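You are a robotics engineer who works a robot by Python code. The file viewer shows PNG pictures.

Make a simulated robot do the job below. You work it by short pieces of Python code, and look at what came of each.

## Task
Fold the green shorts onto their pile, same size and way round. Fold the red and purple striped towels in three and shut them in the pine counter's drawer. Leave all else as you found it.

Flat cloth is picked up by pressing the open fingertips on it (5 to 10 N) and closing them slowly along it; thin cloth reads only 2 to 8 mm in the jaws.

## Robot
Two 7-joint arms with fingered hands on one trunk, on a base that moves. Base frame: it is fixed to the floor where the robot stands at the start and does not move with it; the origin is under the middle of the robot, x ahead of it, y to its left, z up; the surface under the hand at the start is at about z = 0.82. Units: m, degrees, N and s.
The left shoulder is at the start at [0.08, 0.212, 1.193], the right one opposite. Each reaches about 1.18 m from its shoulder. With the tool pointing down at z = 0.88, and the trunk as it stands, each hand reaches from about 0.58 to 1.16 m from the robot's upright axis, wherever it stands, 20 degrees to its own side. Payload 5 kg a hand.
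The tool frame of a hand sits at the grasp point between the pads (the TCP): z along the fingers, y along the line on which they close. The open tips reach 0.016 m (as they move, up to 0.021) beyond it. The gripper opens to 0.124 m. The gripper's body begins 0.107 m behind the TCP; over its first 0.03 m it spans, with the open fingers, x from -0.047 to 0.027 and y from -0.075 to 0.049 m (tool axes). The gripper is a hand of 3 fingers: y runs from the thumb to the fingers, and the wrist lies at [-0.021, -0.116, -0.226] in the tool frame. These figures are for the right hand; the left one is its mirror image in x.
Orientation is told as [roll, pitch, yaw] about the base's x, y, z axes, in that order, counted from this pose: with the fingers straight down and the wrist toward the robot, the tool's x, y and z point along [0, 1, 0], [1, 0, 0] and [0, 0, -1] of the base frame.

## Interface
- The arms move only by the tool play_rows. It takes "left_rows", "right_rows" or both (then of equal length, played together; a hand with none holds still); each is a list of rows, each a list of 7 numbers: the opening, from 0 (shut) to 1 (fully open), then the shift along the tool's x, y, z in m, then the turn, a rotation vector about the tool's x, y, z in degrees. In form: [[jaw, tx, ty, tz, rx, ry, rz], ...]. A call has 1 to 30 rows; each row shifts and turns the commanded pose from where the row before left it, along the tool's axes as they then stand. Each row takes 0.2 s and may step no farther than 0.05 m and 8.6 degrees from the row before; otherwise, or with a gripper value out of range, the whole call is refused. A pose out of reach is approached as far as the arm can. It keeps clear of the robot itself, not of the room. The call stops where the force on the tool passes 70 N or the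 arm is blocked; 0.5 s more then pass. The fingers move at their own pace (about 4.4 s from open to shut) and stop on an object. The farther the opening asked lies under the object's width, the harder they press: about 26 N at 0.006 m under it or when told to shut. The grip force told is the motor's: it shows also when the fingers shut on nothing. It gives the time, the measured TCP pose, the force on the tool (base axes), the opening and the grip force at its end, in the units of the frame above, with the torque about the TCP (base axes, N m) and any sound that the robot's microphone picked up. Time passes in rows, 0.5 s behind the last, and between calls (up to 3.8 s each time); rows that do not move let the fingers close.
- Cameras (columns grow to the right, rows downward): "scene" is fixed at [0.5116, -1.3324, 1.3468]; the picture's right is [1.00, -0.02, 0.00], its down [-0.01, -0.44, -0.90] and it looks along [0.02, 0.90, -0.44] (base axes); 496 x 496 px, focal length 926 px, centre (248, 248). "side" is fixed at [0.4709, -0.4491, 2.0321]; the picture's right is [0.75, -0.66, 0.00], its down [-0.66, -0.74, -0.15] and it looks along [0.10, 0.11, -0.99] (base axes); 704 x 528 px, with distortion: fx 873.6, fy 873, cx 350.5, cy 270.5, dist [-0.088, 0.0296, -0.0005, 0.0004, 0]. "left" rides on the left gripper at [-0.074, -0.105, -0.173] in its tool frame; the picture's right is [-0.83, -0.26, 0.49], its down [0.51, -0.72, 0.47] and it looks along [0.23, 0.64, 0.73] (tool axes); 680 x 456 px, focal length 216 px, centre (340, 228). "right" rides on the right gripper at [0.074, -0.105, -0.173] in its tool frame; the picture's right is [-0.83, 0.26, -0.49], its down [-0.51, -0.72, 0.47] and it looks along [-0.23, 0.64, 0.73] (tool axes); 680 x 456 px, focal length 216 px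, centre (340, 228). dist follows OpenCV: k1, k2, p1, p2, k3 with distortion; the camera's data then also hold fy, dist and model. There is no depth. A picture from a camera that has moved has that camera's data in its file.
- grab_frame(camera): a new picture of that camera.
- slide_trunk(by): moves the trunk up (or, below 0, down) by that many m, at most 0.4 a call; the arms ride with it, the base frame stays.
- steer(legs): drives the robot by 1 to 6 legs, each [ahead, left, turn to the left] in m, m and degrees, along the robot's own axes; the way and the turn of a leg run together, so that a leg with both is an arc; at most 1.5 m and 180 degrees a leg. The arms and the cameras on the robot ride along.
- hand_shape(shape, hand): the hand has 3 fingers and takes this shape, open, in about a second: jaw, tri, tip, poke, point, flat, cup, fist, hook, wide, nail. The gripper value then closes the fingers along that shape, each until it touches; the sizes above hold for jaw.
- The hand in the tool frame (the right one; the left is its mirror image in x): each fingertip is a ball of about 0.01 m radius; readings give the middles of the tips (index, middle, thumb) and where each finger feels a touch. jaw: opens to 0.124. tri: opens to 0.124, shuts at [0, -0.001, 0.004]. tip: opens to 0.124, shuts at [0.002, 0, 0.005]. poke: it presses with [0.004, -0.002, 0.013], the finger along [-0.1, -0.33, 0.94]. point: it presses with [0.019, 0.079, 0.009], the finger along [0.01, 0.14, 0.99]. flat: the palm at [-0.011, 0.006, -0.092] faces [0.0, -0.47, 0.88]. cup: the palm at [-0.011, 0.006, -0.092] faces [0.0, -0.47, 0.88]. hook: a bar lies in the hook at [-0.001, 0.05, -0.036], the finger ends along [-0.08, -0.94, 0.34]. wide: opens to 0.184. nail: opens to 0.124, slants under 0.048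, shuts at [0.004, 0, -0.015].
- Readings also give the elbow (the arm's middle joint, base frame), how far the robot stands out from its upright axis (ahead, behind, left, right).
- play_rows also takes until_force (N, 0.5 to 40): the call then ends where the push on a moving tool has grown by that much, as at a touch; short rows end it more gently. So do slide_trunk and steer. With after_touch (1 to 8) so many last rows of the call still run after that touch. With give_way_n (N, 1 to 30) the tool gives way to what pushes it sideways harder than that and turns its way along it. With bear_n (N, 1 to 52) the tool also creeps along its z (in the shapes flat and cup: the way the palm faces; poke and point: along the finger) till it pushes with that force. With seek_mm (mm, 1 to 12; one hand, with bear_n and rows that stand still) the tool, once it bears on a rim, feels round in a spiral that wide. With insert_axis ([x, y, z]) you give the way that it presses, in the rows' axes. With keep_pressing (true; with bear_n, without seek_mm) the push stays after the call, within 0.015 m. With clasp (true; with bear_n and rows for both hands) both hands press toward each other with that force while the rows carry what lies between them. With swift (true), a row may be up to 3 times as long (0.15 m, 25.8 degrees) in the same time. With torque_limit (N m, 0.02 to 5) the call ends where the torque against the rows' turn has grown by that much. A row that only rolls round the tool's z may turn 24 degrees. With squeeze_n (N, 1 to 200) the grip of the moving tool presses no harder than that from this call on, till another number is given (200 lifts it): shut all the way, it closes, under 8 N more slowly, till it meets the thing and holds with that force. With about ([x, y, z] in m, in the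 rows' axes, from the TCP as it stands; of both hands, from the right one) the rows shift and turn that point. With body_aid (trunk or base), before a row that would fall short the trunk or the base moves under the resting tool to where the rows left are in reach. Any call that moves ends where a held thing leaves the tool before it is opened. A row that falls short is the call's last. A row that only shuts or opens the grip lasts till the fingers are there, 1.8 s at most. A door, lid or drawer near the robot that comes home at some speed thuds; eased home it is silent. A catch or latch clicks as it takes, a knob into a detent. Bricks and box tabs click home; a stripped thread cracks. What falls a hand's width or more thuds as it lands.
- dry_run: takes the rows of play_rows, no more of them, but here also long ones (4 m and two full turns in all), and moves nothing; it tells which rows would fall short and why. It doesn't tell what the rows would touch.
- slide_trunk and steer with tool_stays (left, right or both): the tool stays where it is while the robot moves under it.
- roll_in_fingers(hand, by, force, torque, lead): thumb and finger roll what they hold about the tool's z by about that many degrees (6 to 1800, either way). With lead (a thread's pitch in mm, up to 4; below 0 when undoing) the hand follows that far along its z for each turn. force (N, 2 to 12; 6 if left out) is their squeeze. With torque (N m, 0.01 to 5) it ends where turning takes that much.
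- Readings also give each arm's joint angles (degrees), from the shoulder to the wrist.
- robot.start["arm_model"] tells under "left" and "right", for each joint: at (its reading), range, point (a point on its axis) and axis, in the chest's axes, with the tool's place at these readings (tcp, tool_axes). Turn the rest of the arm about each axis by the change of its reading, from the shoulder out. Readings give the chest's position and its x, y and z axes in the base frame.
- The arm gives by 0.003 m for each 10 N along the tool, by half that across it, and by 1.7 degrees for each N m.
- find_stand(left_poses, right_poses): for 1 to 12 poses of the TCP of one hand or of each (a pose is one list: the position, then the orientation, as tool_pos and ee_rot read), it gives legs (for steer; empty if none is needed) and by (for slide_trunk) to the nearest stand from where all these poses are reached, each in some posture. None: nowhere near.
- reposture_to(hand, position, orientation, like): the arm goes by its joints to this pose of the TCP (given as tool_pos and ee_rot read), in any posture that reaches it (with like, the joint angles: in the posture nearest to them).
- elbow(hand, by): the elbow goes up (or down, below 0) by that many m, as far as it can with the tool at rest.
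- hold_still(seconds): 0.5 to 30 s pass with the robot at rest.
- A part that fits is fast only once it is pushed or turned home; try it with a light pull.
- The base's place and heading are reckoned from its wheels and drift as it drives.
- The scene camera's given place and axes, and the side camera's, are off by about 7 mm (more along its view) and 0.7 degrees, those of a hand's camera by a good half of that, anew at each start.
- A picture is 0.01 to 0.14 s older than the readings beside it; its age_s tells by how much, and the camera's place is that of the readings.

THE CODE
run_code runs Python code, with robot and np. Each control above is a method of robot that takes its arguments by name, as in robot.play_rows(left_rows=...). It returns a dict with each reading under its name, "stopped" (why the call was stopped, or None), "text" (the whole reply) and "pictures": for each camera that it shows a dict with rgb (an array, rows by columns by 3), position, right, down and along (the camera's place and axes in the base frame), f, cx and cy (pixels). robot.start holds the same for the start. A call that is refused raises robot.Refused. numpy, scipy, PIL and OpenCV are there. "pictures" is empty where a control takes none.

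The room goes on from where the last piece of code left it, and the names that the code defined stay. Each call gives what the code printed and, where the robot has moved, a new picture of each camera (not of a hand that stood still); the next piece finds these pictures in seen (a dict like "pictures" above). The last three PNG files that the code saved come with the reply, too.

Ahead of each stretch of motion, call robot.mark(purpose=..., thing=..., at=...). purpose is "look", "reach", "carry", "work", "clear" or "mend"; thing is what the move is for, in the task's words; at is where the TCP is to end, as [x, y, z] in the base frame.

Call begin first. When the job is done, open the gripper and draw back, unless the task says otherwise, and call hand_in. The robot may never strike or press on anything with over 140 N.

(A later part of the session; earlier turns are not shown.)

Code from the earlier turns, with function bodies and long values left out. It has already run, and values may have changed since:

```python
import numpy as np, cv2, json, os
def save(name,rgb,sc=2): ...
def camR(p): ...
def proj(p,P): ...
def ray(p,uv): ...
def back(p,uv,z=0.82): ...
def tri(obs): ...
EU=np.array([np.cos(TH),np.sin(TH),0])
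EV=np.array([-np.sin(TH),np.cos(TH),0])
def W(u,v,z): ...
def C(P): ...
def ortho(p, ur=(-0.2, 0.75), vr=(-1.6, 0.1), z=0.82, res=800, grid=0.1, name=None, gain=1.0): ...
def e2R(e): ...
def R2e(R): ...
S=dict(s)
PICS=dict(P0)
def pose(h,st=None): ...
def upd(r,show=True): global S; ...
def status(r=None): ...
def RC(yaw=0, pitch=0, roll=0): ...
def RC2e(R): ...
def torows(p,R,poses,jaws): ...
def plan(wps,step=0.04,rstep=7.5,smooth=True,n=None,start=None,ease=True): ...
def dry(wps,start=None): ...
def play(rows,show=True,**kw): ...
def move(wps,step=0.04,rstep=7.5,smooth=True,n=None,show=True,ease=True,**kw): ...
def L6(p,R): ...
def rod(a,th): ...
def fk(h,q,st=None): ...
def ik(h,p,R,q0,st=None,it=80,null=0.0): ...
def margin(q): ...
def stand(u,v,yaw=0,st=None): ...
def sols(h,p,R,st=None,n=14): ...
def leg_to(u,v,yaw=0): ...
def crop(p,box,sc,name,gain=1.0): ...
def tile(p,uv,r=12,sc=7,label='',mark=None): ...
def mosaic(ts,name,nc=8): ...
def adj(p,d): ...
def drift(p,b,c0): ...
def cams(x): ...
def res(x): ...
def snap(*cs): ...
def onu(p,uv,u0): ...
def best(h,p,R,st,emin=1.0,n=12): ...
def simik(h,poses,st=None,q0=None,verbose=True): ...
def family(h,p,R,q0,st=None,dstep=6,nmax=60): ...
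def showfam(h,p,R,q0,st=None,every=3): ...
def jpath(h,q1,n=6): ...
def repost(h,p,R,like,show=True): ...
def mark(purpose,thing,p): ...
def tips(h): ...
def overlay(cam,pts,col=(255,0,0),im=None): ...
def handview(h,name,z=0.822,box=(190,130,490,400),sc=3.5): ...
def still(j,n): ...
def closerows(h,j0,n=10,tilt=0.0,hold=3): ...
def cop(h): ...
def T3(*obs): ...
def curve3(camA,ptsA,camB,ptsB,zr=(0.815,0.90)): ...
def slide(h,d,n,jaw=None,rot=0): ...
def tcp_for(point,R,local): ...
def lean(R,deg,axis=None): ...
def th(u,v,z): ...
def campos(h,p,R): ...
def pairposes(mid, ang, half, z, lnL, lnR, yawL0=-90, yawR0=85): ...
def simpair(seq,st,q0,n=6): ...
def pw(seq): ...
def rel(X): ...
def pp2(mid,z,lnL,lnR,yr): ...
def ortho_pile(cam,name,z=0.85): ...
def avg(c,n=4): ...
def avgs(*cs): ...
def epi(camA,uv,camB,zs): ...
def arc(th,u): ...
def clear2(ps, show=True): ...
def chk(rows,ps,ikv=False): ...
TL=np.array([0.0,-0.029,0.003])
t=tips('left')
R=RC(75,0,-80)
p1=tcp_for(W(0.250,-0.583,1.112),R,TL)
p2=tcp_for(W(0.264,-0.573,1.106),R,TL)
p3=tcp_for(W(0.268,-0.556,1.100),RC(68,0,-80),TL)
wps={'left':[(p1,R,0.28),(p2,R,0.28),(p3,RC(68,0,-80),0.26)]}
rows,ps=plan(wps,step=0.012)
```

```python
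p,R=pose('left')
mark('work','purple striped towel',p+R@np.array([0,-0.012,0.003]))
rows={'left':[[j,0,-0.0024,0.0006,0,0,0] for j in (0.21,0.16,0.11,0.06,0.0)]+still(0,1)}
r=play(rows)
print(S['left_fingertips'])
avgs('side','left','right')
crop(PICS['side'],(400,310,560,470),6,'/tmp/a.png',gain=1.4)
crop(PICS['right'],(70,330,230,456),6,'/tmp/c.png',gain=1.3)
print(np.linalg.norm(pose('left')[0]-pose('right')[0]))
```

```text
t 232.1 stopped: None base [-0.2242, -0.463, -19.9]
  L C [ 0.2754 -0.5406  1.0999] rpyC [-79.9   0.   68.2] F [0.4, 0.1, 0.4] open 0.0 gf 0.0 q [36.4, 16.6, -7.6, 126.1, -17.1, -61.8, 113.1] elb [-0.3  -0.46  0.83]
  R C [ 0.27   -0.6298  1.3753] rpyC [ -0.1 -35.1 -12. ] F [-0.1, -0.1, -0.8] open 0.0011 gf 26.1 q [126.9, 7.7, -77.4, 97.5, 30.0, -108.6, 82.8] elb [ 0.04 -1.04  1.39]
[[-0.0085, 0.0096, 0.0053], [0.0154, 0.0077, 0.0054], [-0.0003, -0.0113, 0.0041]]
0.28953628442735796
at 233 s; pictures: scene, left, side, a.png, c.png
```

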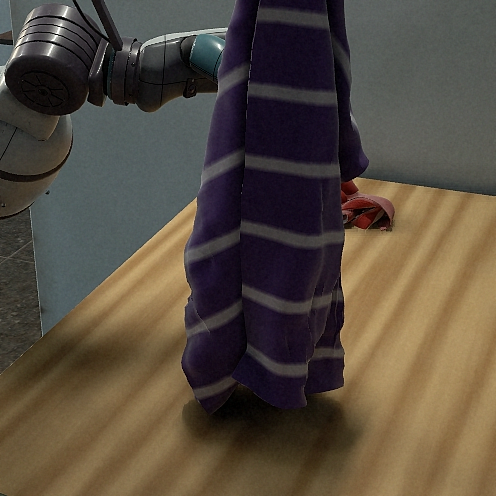

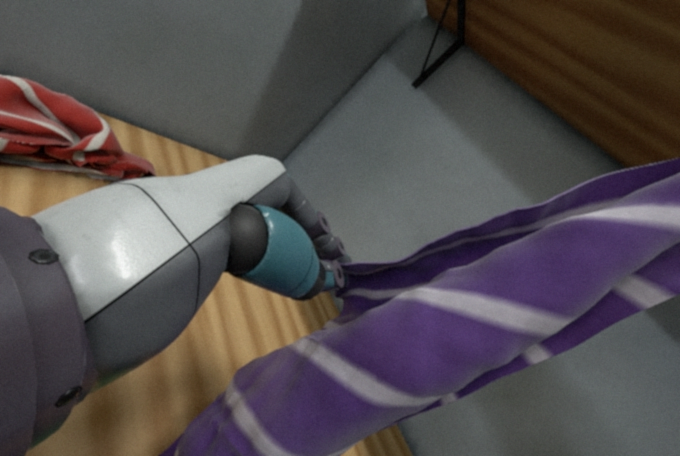

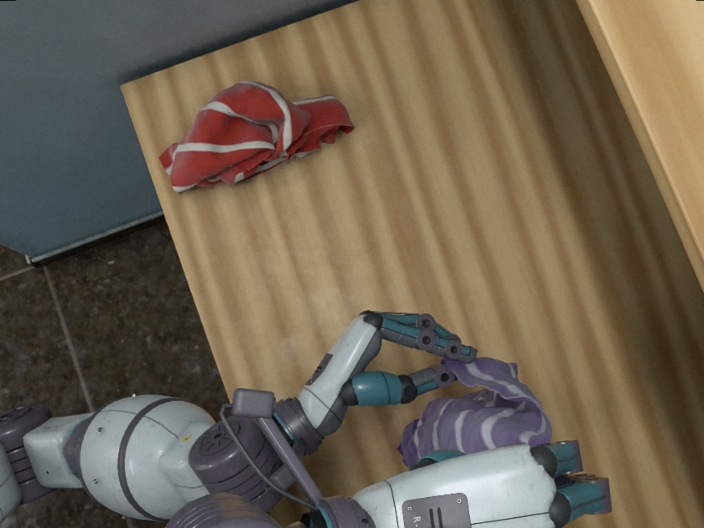

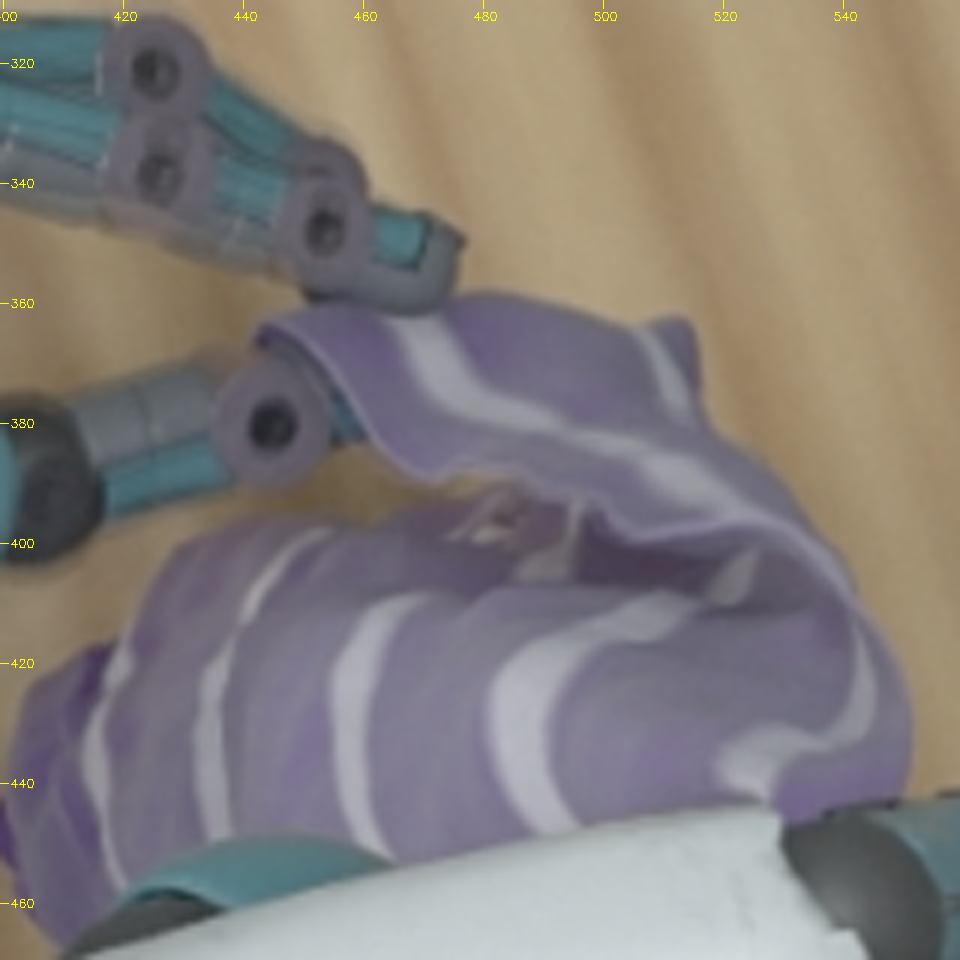

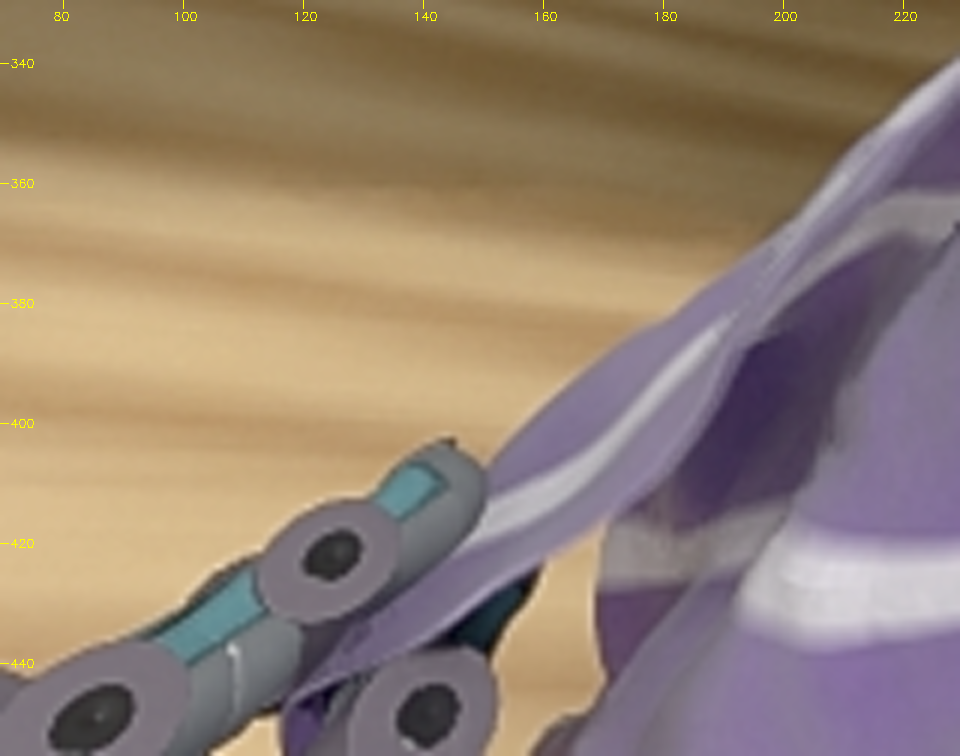

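```python
r=play({'left':still(0,2)})
Rp=[np.array([0.27,-0.655,1.365]),np.array([0.27,-0.69,1.35]),np.array([0.27,-0.725,1.335])]
rr=0.278
def la(k,th,u): return W(u,Rp[k][1]+rr*np.sin(np.radians(th)),Rp[k][2]-rr*np.cos(np.radians(th)))
wps={'right':[(W(*Rp[0]),RC(-5,-35,0),0),(W(*Rp[1]),RC(3,-33,0),0),(W(*Rp[2]),RC(10,-30,0),0)],
     'left':[(la(0,40,0.272),RC(40,-8,-58),0),(la(1,65,0.27),RC(12,-20,-30),0),(la(2,90,0.27),RC(-10,-30,0),0)]}
rows,ps=plan(wps,step=0.028,rstep=7)
chk(rows,ps)
print([round(float(np.linalg.norm(a[0]-b[0])),3) for a,b in zip(ps['left'],ps['right'])])
```

```text
t 234.0 stopped: None base [-0.2242, -0.463, -19.9]
  L C [ 0.2754 -0.5406  1.1   ] rpyC [-79.9   0.   68.2] F [0.3, 0.3, 0.5] open 0.0 gf 26.2 q [36.4, 16.6, -7.6, 126.2, -17.1, -61.8, 113.1] elb [-0.3  -0.46  0.83]
  R C [ 0.27   -0.6298  1.3753] rpyC [ -0.1 -35.1 -12. ] F [-0.3, -0.1, -0.7] open 0.0011 gf 25.6 q [126.9, 7.7, -77.4, 97.5, 30.0, -108.6, 82.8] elb [ 0.04 -1.04  1.39]
16 rows: ['every row is in reach']
min hand clearance 0.129
right q end [120.  28. -72. 112.  39. -86.  69.] elbow v -1.2 -1.04 zmin 1.33 err 0.0003
left q end [ 85.  60. -26. 113.  58. -72.  27.] elbow v -0.43 -0.17 zmin 0.85 err 0.0
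[0.288, 0.285, 0.283, 0.281, 0.279, 0.278, 0.277, 0.278, 0.279, 0.279, 0.278, 0.276, 0.275, 0.275, 0.277, 0.278]
at 234 s; pictures: scene, side
```

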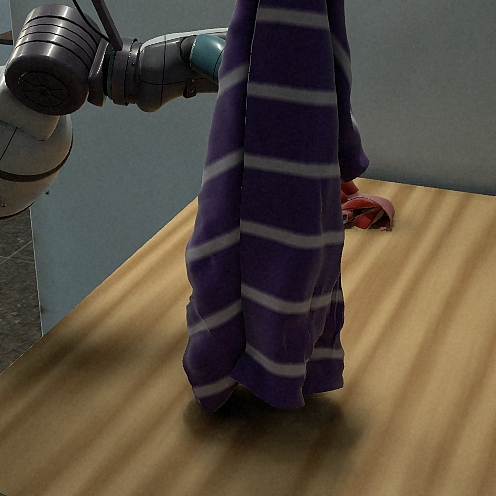

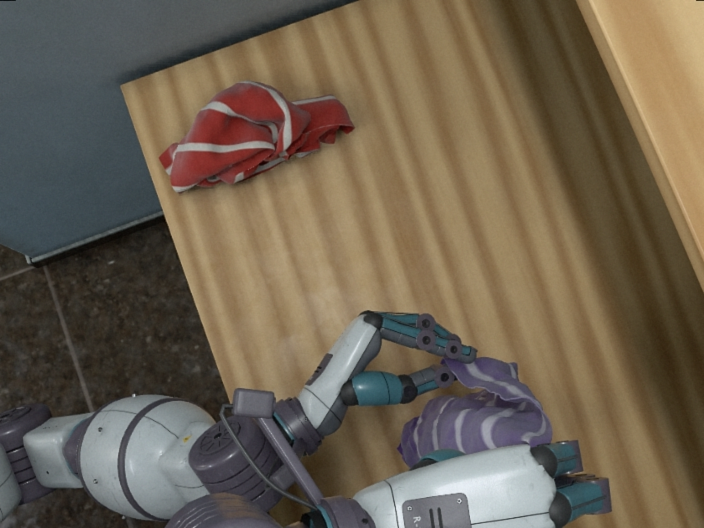

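```python
mark('work','purple striped towel',la(2,90,0.27))
r=play(rows)
print(S['left_fingertips'])
```

```text
t 237.7 stopped: None base [-0.2242, -0.4631, -19.9]
  L C [ 0.2689 -0.4473  1.3352] rpyC [  0.2 -30.  -10.2] F [0.5, 0.1, 0.2] open 0.0 gf 26.0 q [84.8, 59.1, -25.0, 112.8, 57.5, -72.1, 26.2] elb [-0.2  -0.18  1.18]
  R C [ 0.2697 -0.7253  1.3353] rpyC [ -0.1 -29.6  10.1] F [-0.4, -0.6, -0.4] open 0.0011 gf 25.9 q [121.4, 28.3, -73.3, 111.8, 40.1, -85.3, 70.2] elb [ 0.01 -1.2   1.34]
[[-0.0077, 0.0067, 0.0055], [0.0152, 0.0052, 0.0069], [0.0039, -0.0056, 0.0028]]
at 238 s; pictures: scene, right, left, side
```

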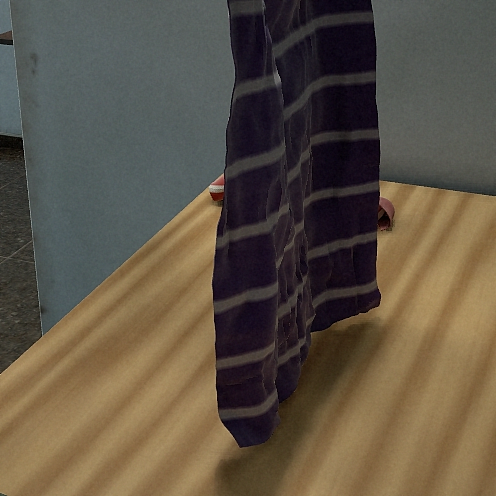

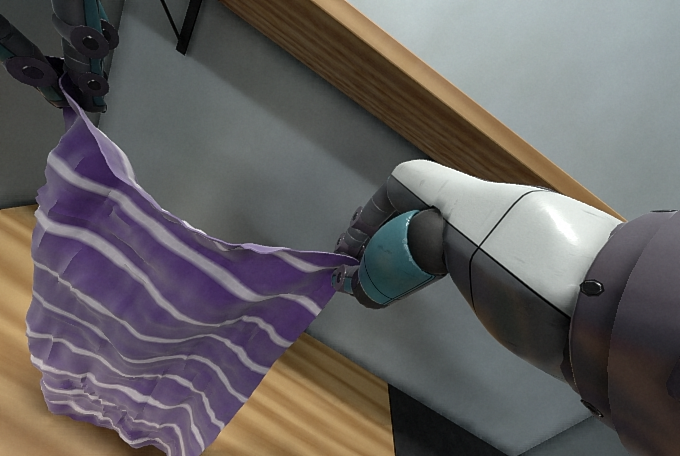

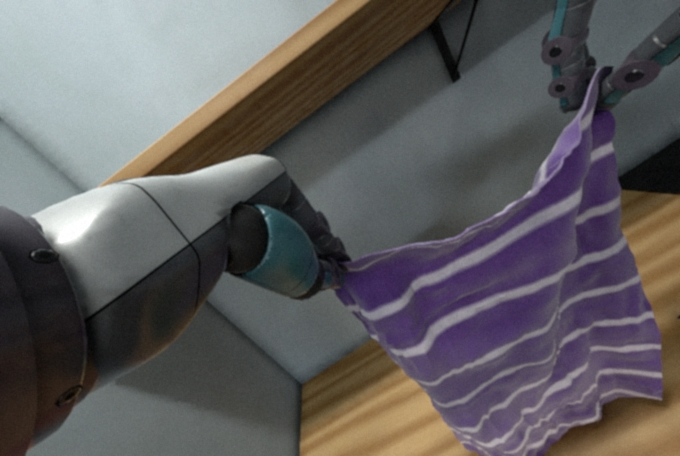

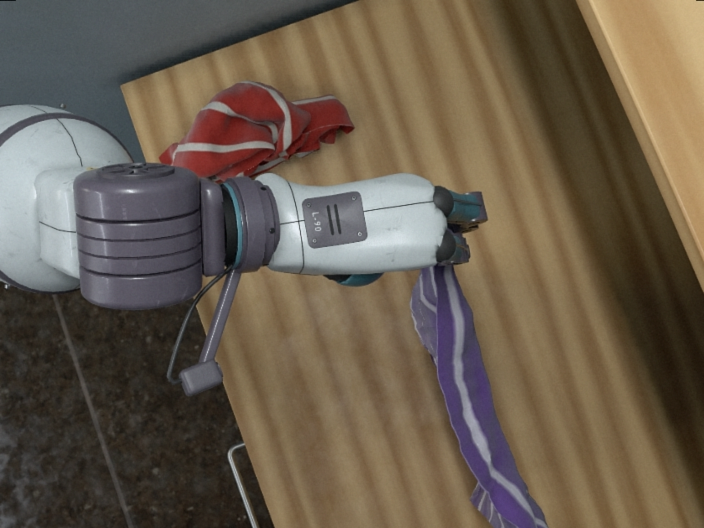

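```python
avgs('scene','side','left','right')
crop(PICS['scene'],(190,0,410,470),2.3,'/tmp/a.png',gain=1.9)
crop(PICS['left'],(320,40,680,456),2.5,'/tmp/b.png',gain=1.3)
crop(PICS['right'],(0,50,370,456),2.5,'/tmp/c.png',gain=1.3)
```

```text
at 240 s; pictures: a.png, b.png, c.png
```

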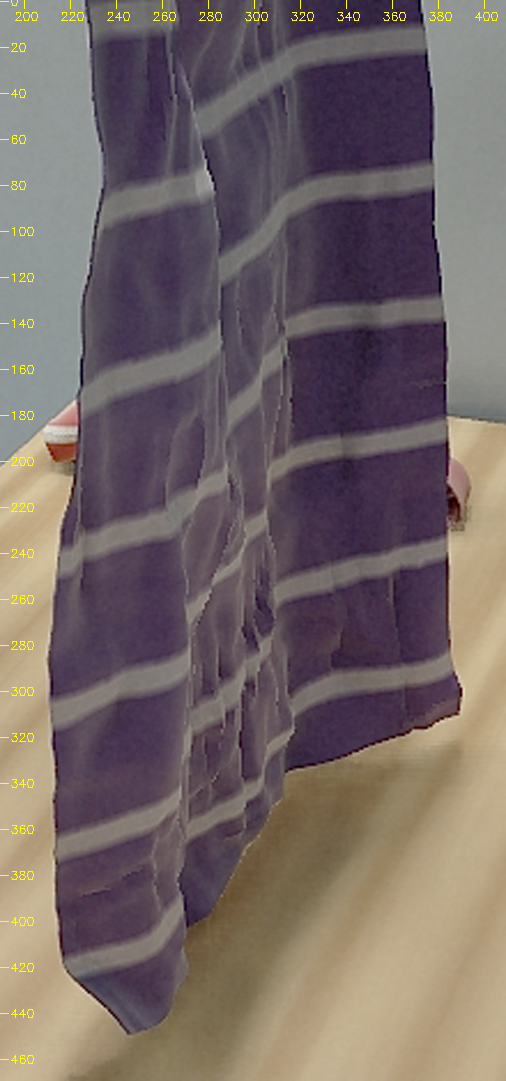

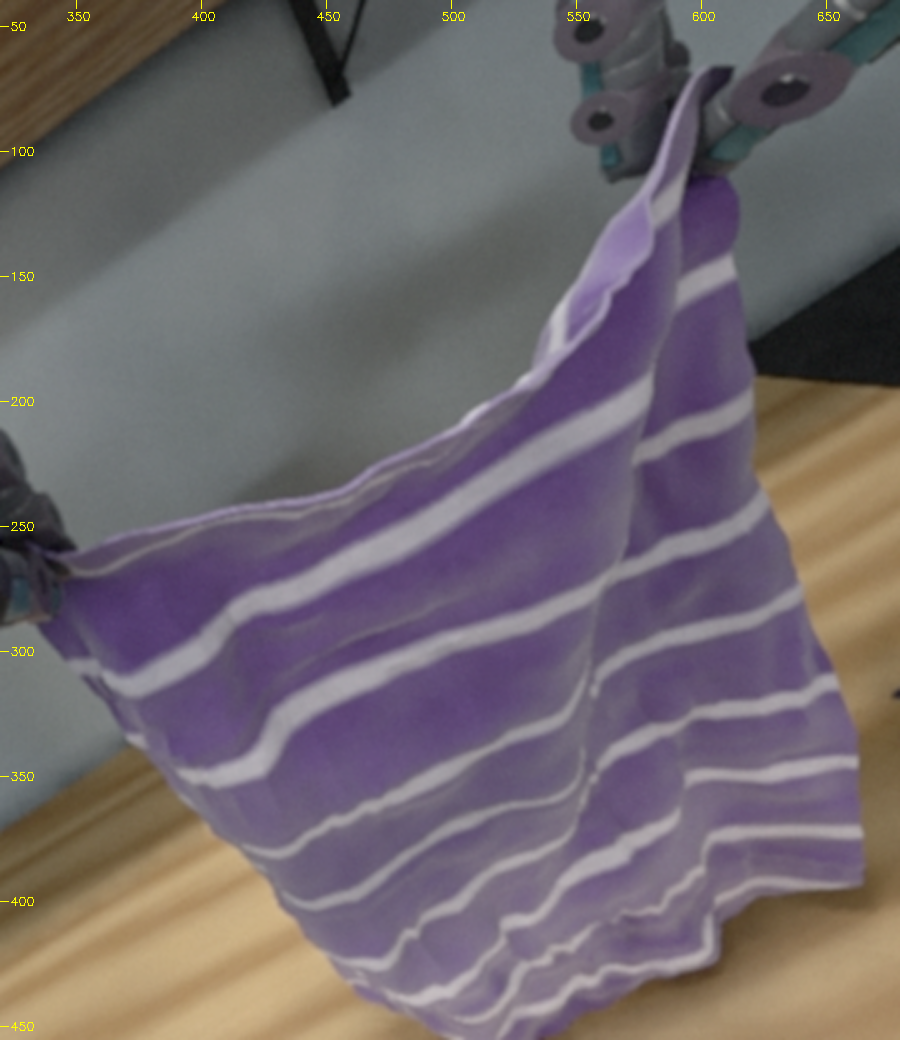

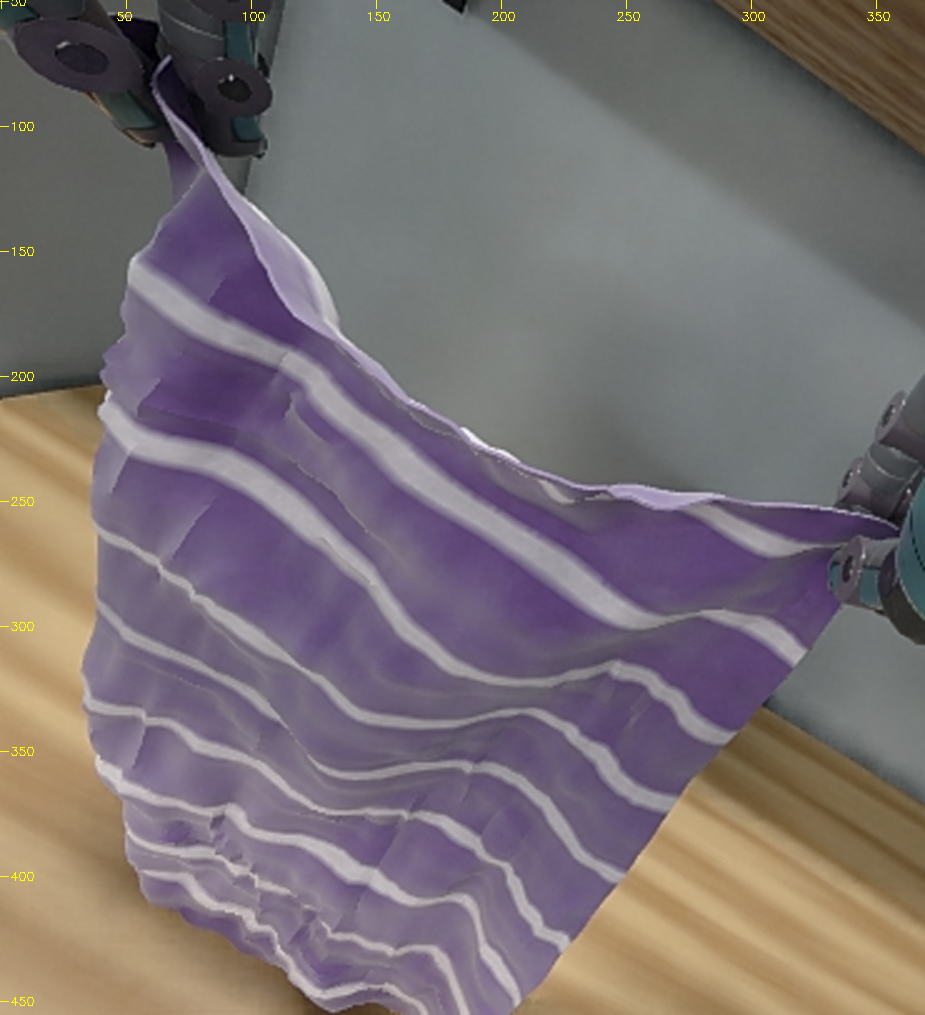

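```python
E=[T3(('left',a),('scene',b)) for a,b in [((620,200),(228,15)),((625,238),(232,95)),((640,277),(224,174)),((653,312),(214,247)),((662,344),(211,310)),((664,372),(214,368)),((663,392),(217,421))]]
for e in E: print(e)
P_=np.array([e[0] for e in E]); print(np.linalg.norm(np.diff(P_,axis=0),axis=1).round(4))
E=[T3(('right',a),('scene',b)) for a,b in [((38,262),(374,17)),((39,292),(377,75)),((34,332),(381,134)),((38,355),(384,188)),((50,383),(383,238)),((55,399),(385,289))]]
for e in E: print(e)
P_=np.array([e[0] for e in E]); print(np.linalg.norm(np.diff(P_,axis=0),axis=1).round(4))
print(T3(('right',(58,409)),('scene',(389,309))))
print(T3(('left',(660,393)),('scene',(246,448))))
```

```text
(array([ 0.2685, -0.722 ,  1.2203]), array([0.0006, 0.0006]))
(array([ 0.2727, -0.7257,  1.1636]), array([0.0009, 0.0009]))
(array([ 0.2671, -0.7282,  1.1021]), array([0.0013, 0.0013]))
(array([ 0.2605, -0.7305,  1.0409]), array([0.0028, 0.0028]))
(array([ 0.2556, -0.7285,  0.9819]), array([0.0024, 0.0024]))
(array([ 0.2545, -0.7232,  0.9222]), array([0.0019, 0.0019]))
(array([ 0.2563, -0.721 ,  0.8661]), array([0.0026, 0.0026]))
[0.057  0.0618 0.0616 0.0592 0.0599 0.0562]
(array([ 0.2859, -0.4299,  1.1434]), array([0.0303, 0.0303]))
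(array([ 0.2912, -0.4304,  1.0866]), array([0.0304, 0.0304]))
(array([ 0.2922, -0.4388,  1.0241]), array([0.0388, 0.0388]))
(array([ 0.2984, -0.4431,  0.9669]), array([0.0398, 0.0398]))
(array([ 0.3012, -0.469 ,  0.9201]), array([0.044, 0.044]))
(array([ 0.3081, -0.4751,  0.8641]), array([0.0438, 0.0438]))
[0.057  0.0631 0.0577 0.0536 0.0568]
(array([ 0.3113, -0.4836,  0.8437]), array([0.048, 0.048]))
(array([ 0.2737, -0.7233,  0.8414]), array([0.0074, 0.0074]))
at 240 s; pictures: none, as the robot has not moved
```

```python
VC=-0.575; HW=0.147
def both(u,z,pit,vc=None,hw=None,jaw=0,yaw=8,du=0.0,dz=0.0):
    vc=VC if vc is None else vc; hw=HW if hw is None else hw
    return {'left':(W(u+du,vc+hw,z+dz),RC(-yaw,pit),jaw),'right':(W(u-du,vc-hw,z-dz),RC(yaw,pit),jaw)}
def seq(*ws): return {h:[w[h] for w in ws] for h in ('left','right')}
rows,ps=plan(seq(both(0.41,1.335,-45)),n=10)
chk(rows,ps)
r2,p2=plan(seq(both(0.31,1.23,-38),both(0.20,1.17,-35),both(0.105,1.16,-35)),step=0.025,start={h:ps[h][-1] for h in ps})
chk({h:rows[h]+r2[h] for h in rows},{h:ps[h]+p2[h] for h in ps})
mark('work','purple striped towel',W(0.41,VC+HW,1.335))
r=play(rows)
```

```text
10 rows: ['every row is in reach']
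min hand clearance 0.145
left q end [ 83.  50. -26.  98.  44. -52.  21.] elbow v -0.23 -0.19 zmin 1.14 err 0.0001
right q end [117.  25. -78.  98.  19. -69.  72.] elbow v -1.2 -1.18 zmin 1.31 err 0.0002
26 rows: ['every row is in reach']
min hand clearance 0.145
left q end [  5.  71.  29. 140.  43. -49.  42.] elbow v -0.23 -0.12 zmin 1.12 err 0.0002
right q end [ 107.   27.  -84.  139.   15. -105.   88.] elbow v -1.21 -1.18 zmin 1.23 err 0.0003
t 242.9 stopped: None base [-0.2242, -0.463, -19.9]
  L C [ 0.4108 -0.4271  1.3347] rpyC [ -0.2 -44.8  -8. ] F [0.4, 0.3, 0.3] open 0.0 gf 25.7 q [83.5, 49.8, -26.7, 97.7, 44.4, -51.6, 21.1] elb [-0.14 -0.23  1.14]
  R C [ 0.4104 -0.7215  1.3365] rpyC [  0.  -45.4   8.2] F [-0.3, -0.1, -0.4] open 0.0011 gf 26.4 q [117.2, 25.6, -77.7, 98.0, 18.6, -68.9, 72.6] elb [ 0.02 -1.18  1.31]
at 243 s; pictures: scene, right, left, side
```

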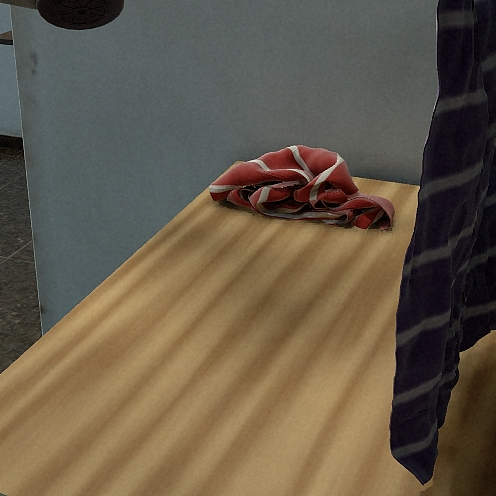

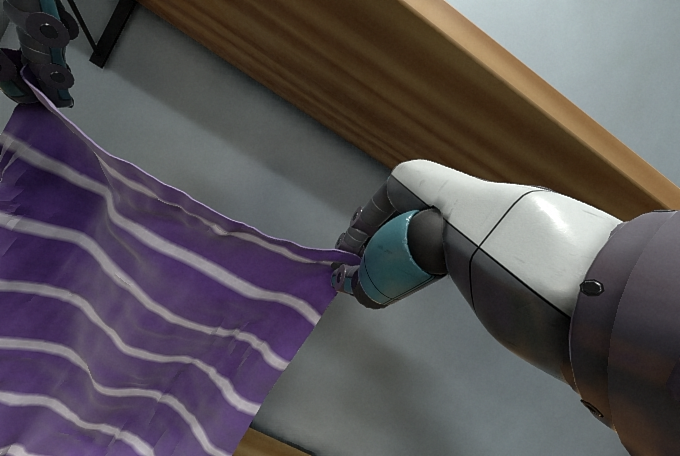

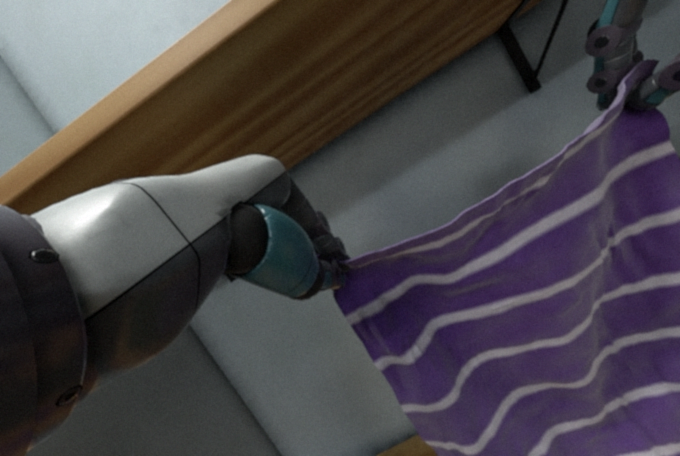

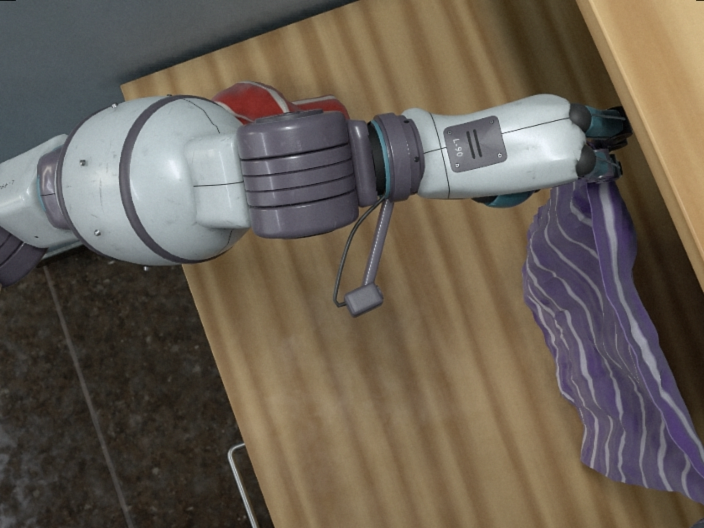

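```python
HW=0.1495
rows,ps=plan(seq(both(0.365,1.305,-42),both(0.30,1.245,-36),both(0.205,1.18,-32),both(0.11,1.16,-30)),step=0.024)
chk(rows,ps)
mark('work','purple striped towel',W(0.11,VC+HW,1.16))
r=play(rows)
```

```text
16 rows: ['every row is in reach']
min hand clearance 0.152
left q end [ 46. 105. -27. 138.  31. -32.  76.] elbow v -0.22 -0.11 zmin 1.13 err 0.0003
right q end [ 109.   28.  -82.  137.   23. -104.   88.] elbow v -1.21 -1.19 zmin 1.24 err 0.0003
t 250.2 stopped: None base [-0.2242, -0.463, -19.9]
  L C [ 0.1098 -0.4265  1.1588] rpyC [  0.2 -30.3  -7.8] F [0.5, 0.0, 0.1] open 0.0 gf 25.9 q [46.6, 104.5, -26.8, 138.3, 29.5, -33.0, 77.0] elb [-0.45 -0.12  1.38]
  R C [ 0.1092 -0.7231  1.1597] rpyC [ -0.  -29.8   8. ] F [-0.3, 0.3, -0.2] open 0.0013 gf 25.9 q [108.9, 27.9, -82.0, 136.9, 23.4, -103.5, 88.1] elb [ 0.02 -1.2   1.24]
at 251 s; pictures: scene, right, left, side
```

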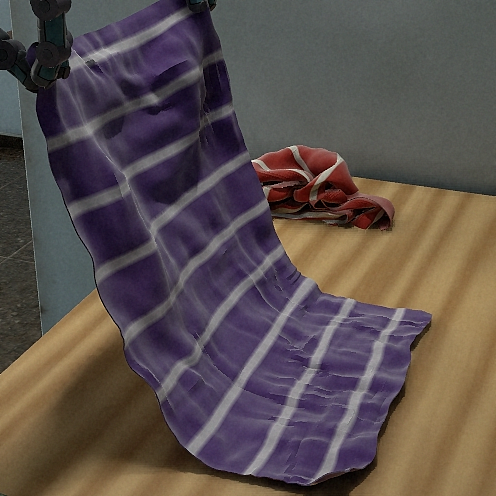

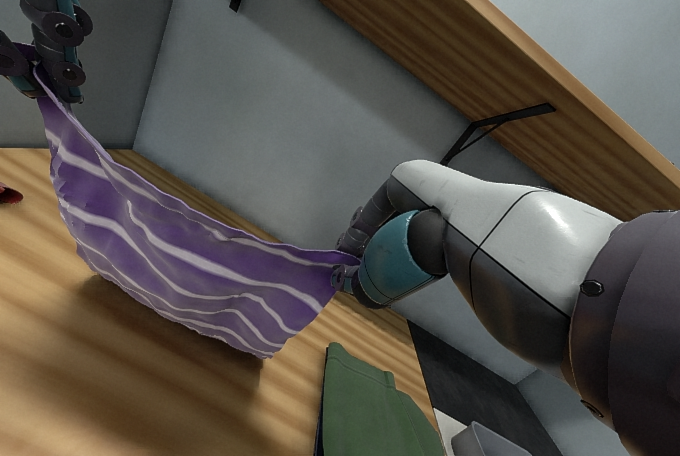

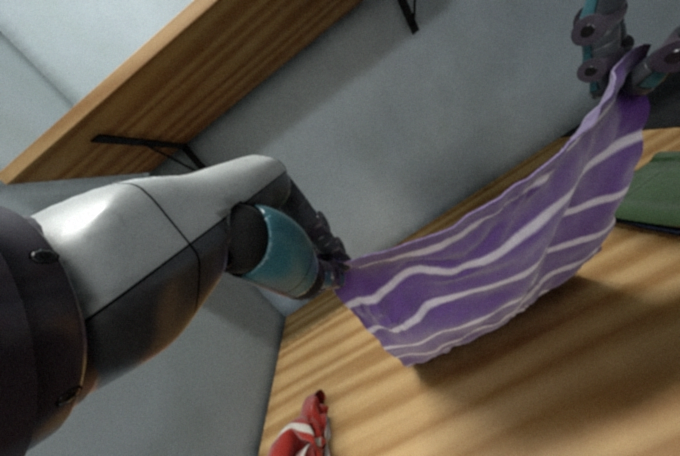

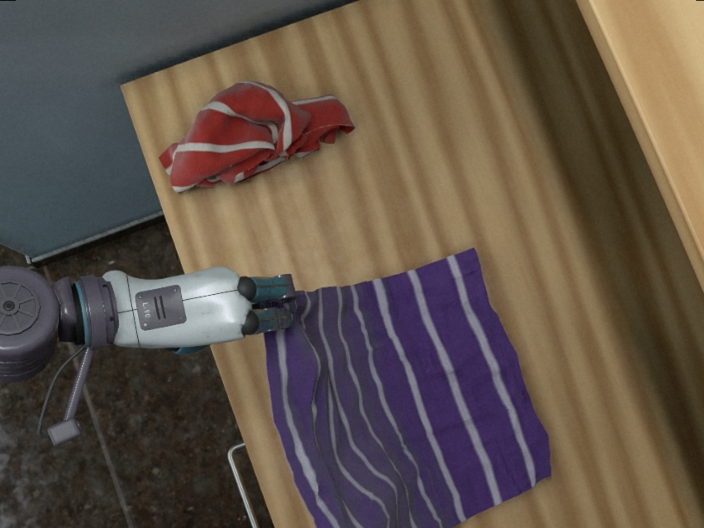

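```python
avgs('scene','side')
ortho(PICS['side'],(0.05,0.5),(-0.85,-0.3),z=0.823,res=1600,grid=0.05,name='/tmp/a.png',gain=1.4)
ortho(PICS['scene'],(0.05,0.5),(-0.85,-0.3),z=0.823,res=1600,grid=0.05,name='/tmp/b.png',gain=1.6)
def onv(p,uv,v0):
    d=ray(p,uv); cu=C(p['position']); du=np.array([d@EU,d@EV,d[2]]); return cu+(v0-cu[1])/du[1]*du
for uv in [(48,145),(70,211),(97,281),(125,341),(160,397),(190,453),(250,474),(318,481)]: print(uv,onv(PICS['scene'],uv,-0.745).round(3))
print(T3(('scene',(431,314)),('side',(474,248))),T3(('scene',(372,462)),('side',(551,476))))
```

```text
(48, 145) [ 0.124 -0.745  1.113]
(70, 211) [ 0.139 -0.745  1.059]
(97, 281) [ 0.158 -0.745  0.999]
(125, 341) [ 0.181 -0.745  0.946]
(160, 397) [ 0.211 -0.745  0.896]
(190, 453) [ 0.237 -0.745  0.843]
(250, 474) [ 0.293 -0.745  0.836]
(318, 481) [ 0.353 -0.745  0.846]
(array([ 0.3889, -0.3969,  0.8257]), array([0.0003, 0.0003])) (array([ 0.3793, -0.72  ,  0.8526]), array([0.0135, 0.0135]))
at 251 s; pictures: a.png, b.png
```

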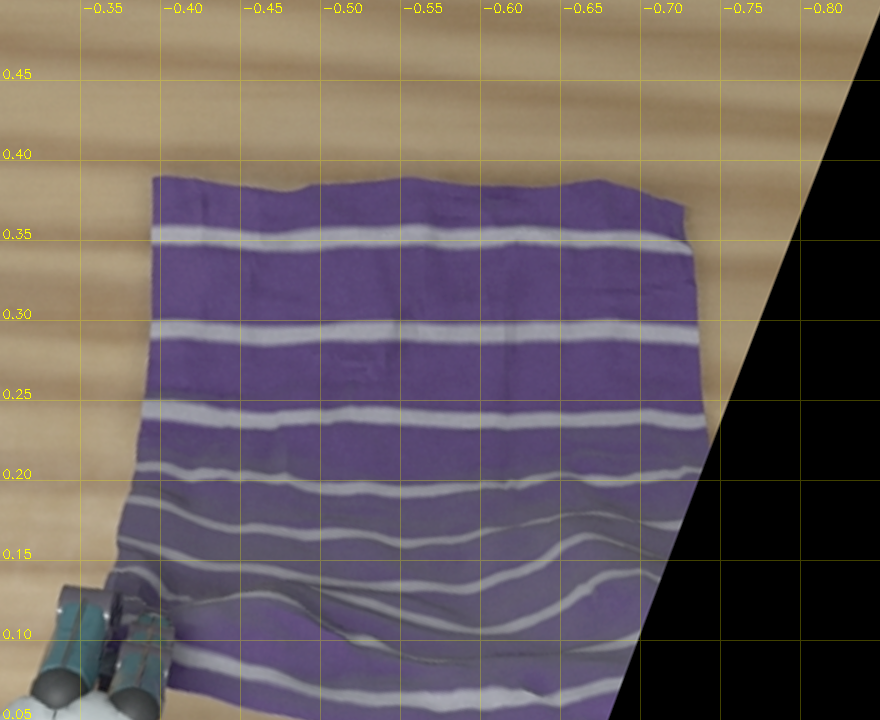

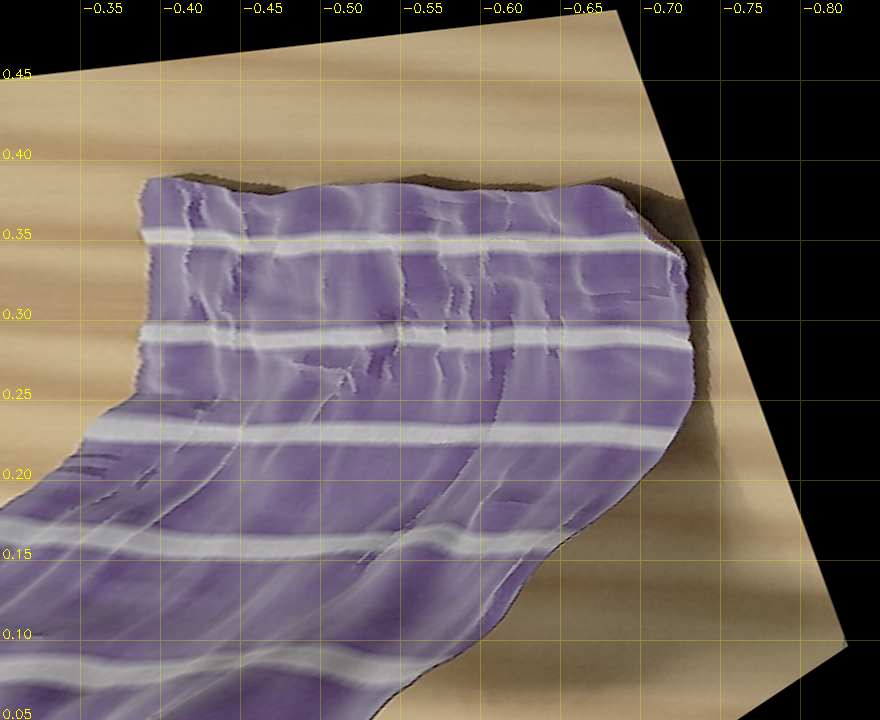

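```python
VC=-0.570
rows,ps=plan(seq(both(0.17,1.163,-28),both(0.225,1.148,-26),both(0.30,1.072,-25),both(0.388,0.982,-25)),step=0.022)
chk(rows,ps)
mark('work','purple striped towel',W(0.388,VC+HW,0.982))
r=play(rows)
avgs('scene','side')
ortho(PICS['side'],(0.05,0.5),(-0.85,-0.3),z=0.83,res=1600,grid=0.05,name='/tmp/a.png',gain=1.4)
crop(PICS['scene'],(120,180,496,496),2.5,'/tmp/b.png',gain=1.7)
```

```text
17 rows: ['every row is in reach']
min hand clearance 0.149
left q end [-47. 124.  46.  95.  13. -20.  97.] elbow v -0.2 -0.11 zmin 1.32 err 0.0002
right q end [ 99.  25. -87.  94.  17. -65.  79.] elbow v -1.21 -1.17 zmin 1.16 err 0.0002
t 255.2 stopped: None base [-0.2242, -0.463, -19.9]
  L C [ 0.3889 -0.422   0.982 ] rpyC [ -0.1 -25.2  -8.2] F [0.2, 0.0, 0.4] open 0.0 gf 25.8 q [60.7, 48.6, -28.5, 94.7, 41.1, -46.1, 18.6] elb [-0.22 -0.24  1.03]
  R C [ 0.3886 -0.7205  0.9833] rpyC [  0.  -25.2   7.8] F [-0.6, -0.2, -0.2] open 0.0013 gf 26.1 q [99.4, 24.7, -87.3, 94.4, 16.3, -65.0, 78.8] elb [ 0.01 -1.17  1.16]
at 256 s; pictures: scene, right, left, side, a.png, b.png
```

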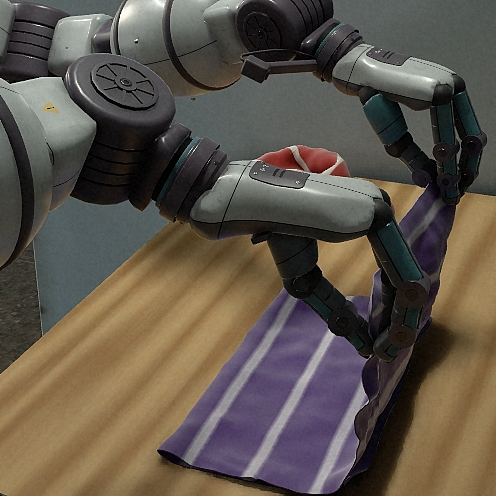

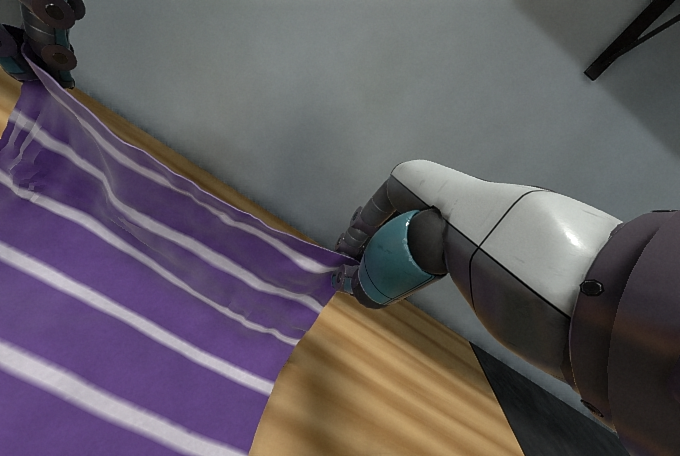

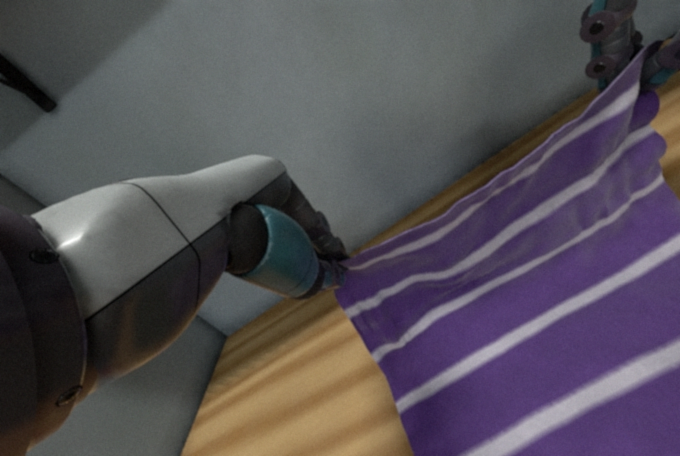

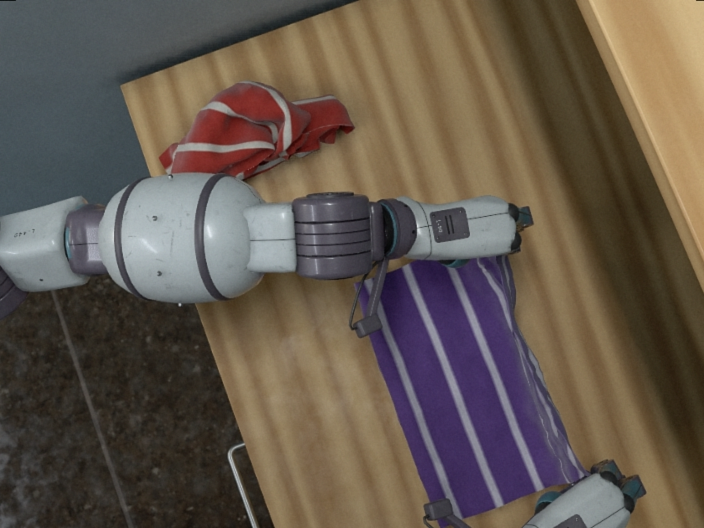

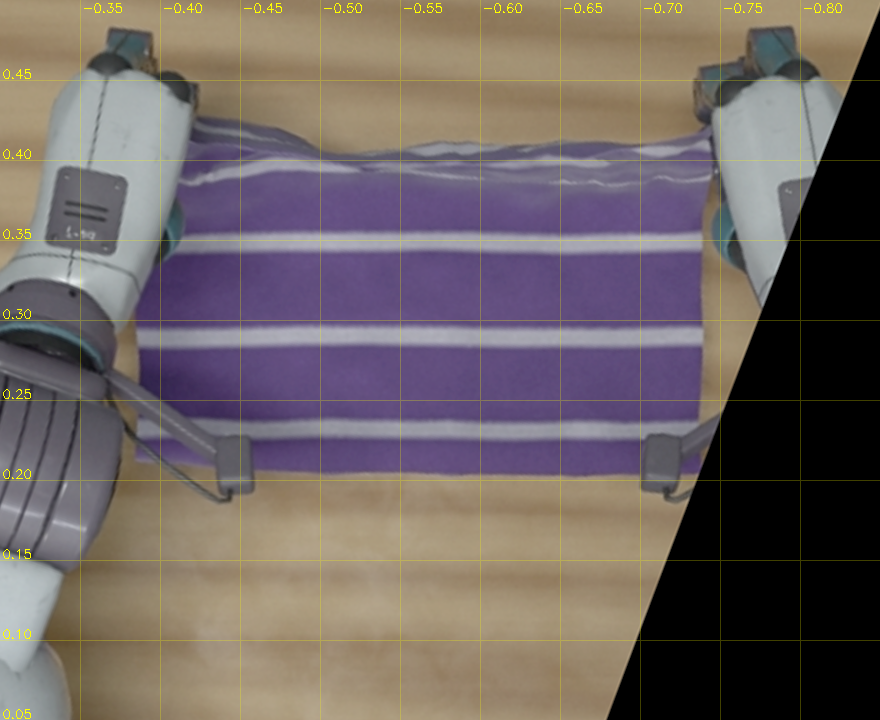

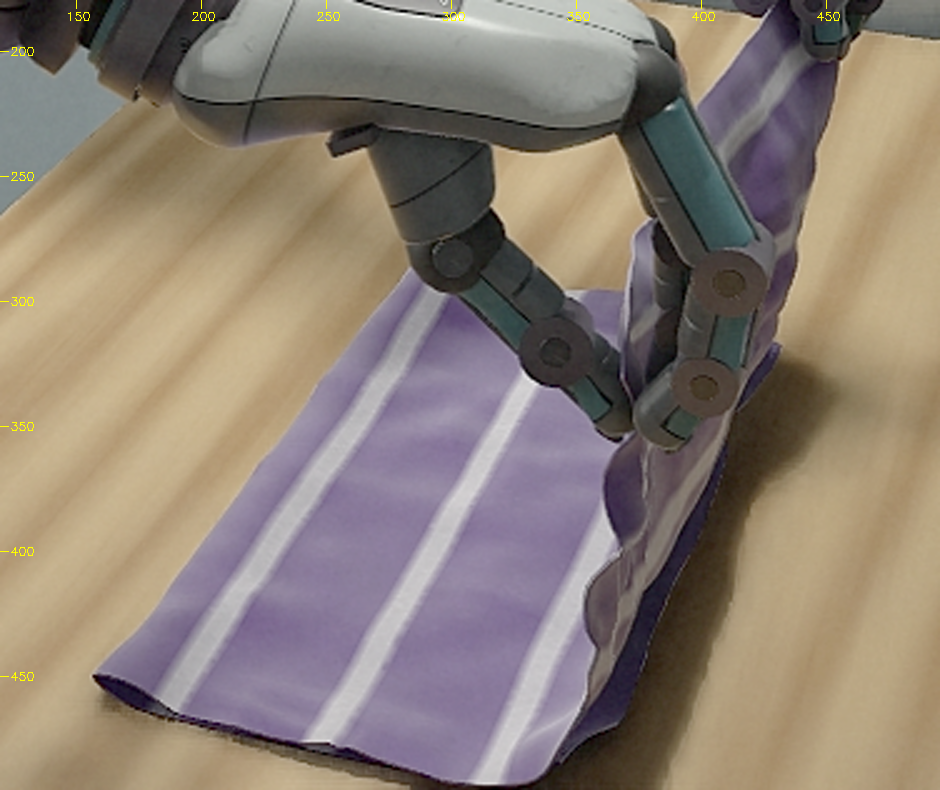

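```python
VC=-0.568
rows,ps=plan(seq(both(0.335,0.935,-30,dz=-0.001),both(0.275,0.880,-39,dz=-0.002),both(0.243,0.858,-45,dz=-0.002)),step=0.016)
chk(rows,ps)
mark('work','purple striped towel',W(0.243,VC+HW,0.858))
r=play(rows)
avgs('scene','side')
ortho(PICS['side'],(0.05,0.5),(-0.85,-0.3),z=0.83,res=1600,grid=0.05,name='/tmp/a.png',gain=1.4)
crop(PICS['scene'],(100,200,476,496),2.5,'/tmp/b.png',gain=1.7)
```

```text
14 rows: ['every row is in reach']
min hand clearance 0.150
left q end [ 20.  43.  -6. 108.  12. -15.  30.] elbow v -0.27 -0.22 zmin 0.92 err 0.0002
right q end [ 82.  28. -97. 108. -28. -77.  99.] elbow v -1.2 -1.18 zmin 1.04 err 0.0002
t 259.1 stopped: None base [-0.2241, -0.463, -19.9]
  L C [ 0.2416 -0.4184  0.8561] rpyC [ -0.2 -44.7  -7.4] F [0.4, 0.1, 0.2] open 0.0 gf 26.2 q [19.9, 42.5, -5.9, 108.2, 12.0, -16.0, 30.2] elb [-0.43 -0.27  0.92]
  R C [ 0.242  -0.7174  0.8592] rpyC [  0.2 -45.    8.1] F [-0.3, -0.3, 0.3] open 0.0013 gf 26.1 q [81.9, 28.0, -96.9, 108.2, -28.5, -76.8, 99.3] elb [-0.05 -1.2   1.04]
at 259 s; pictures: scene, right, left, side, a.png, b.png
```

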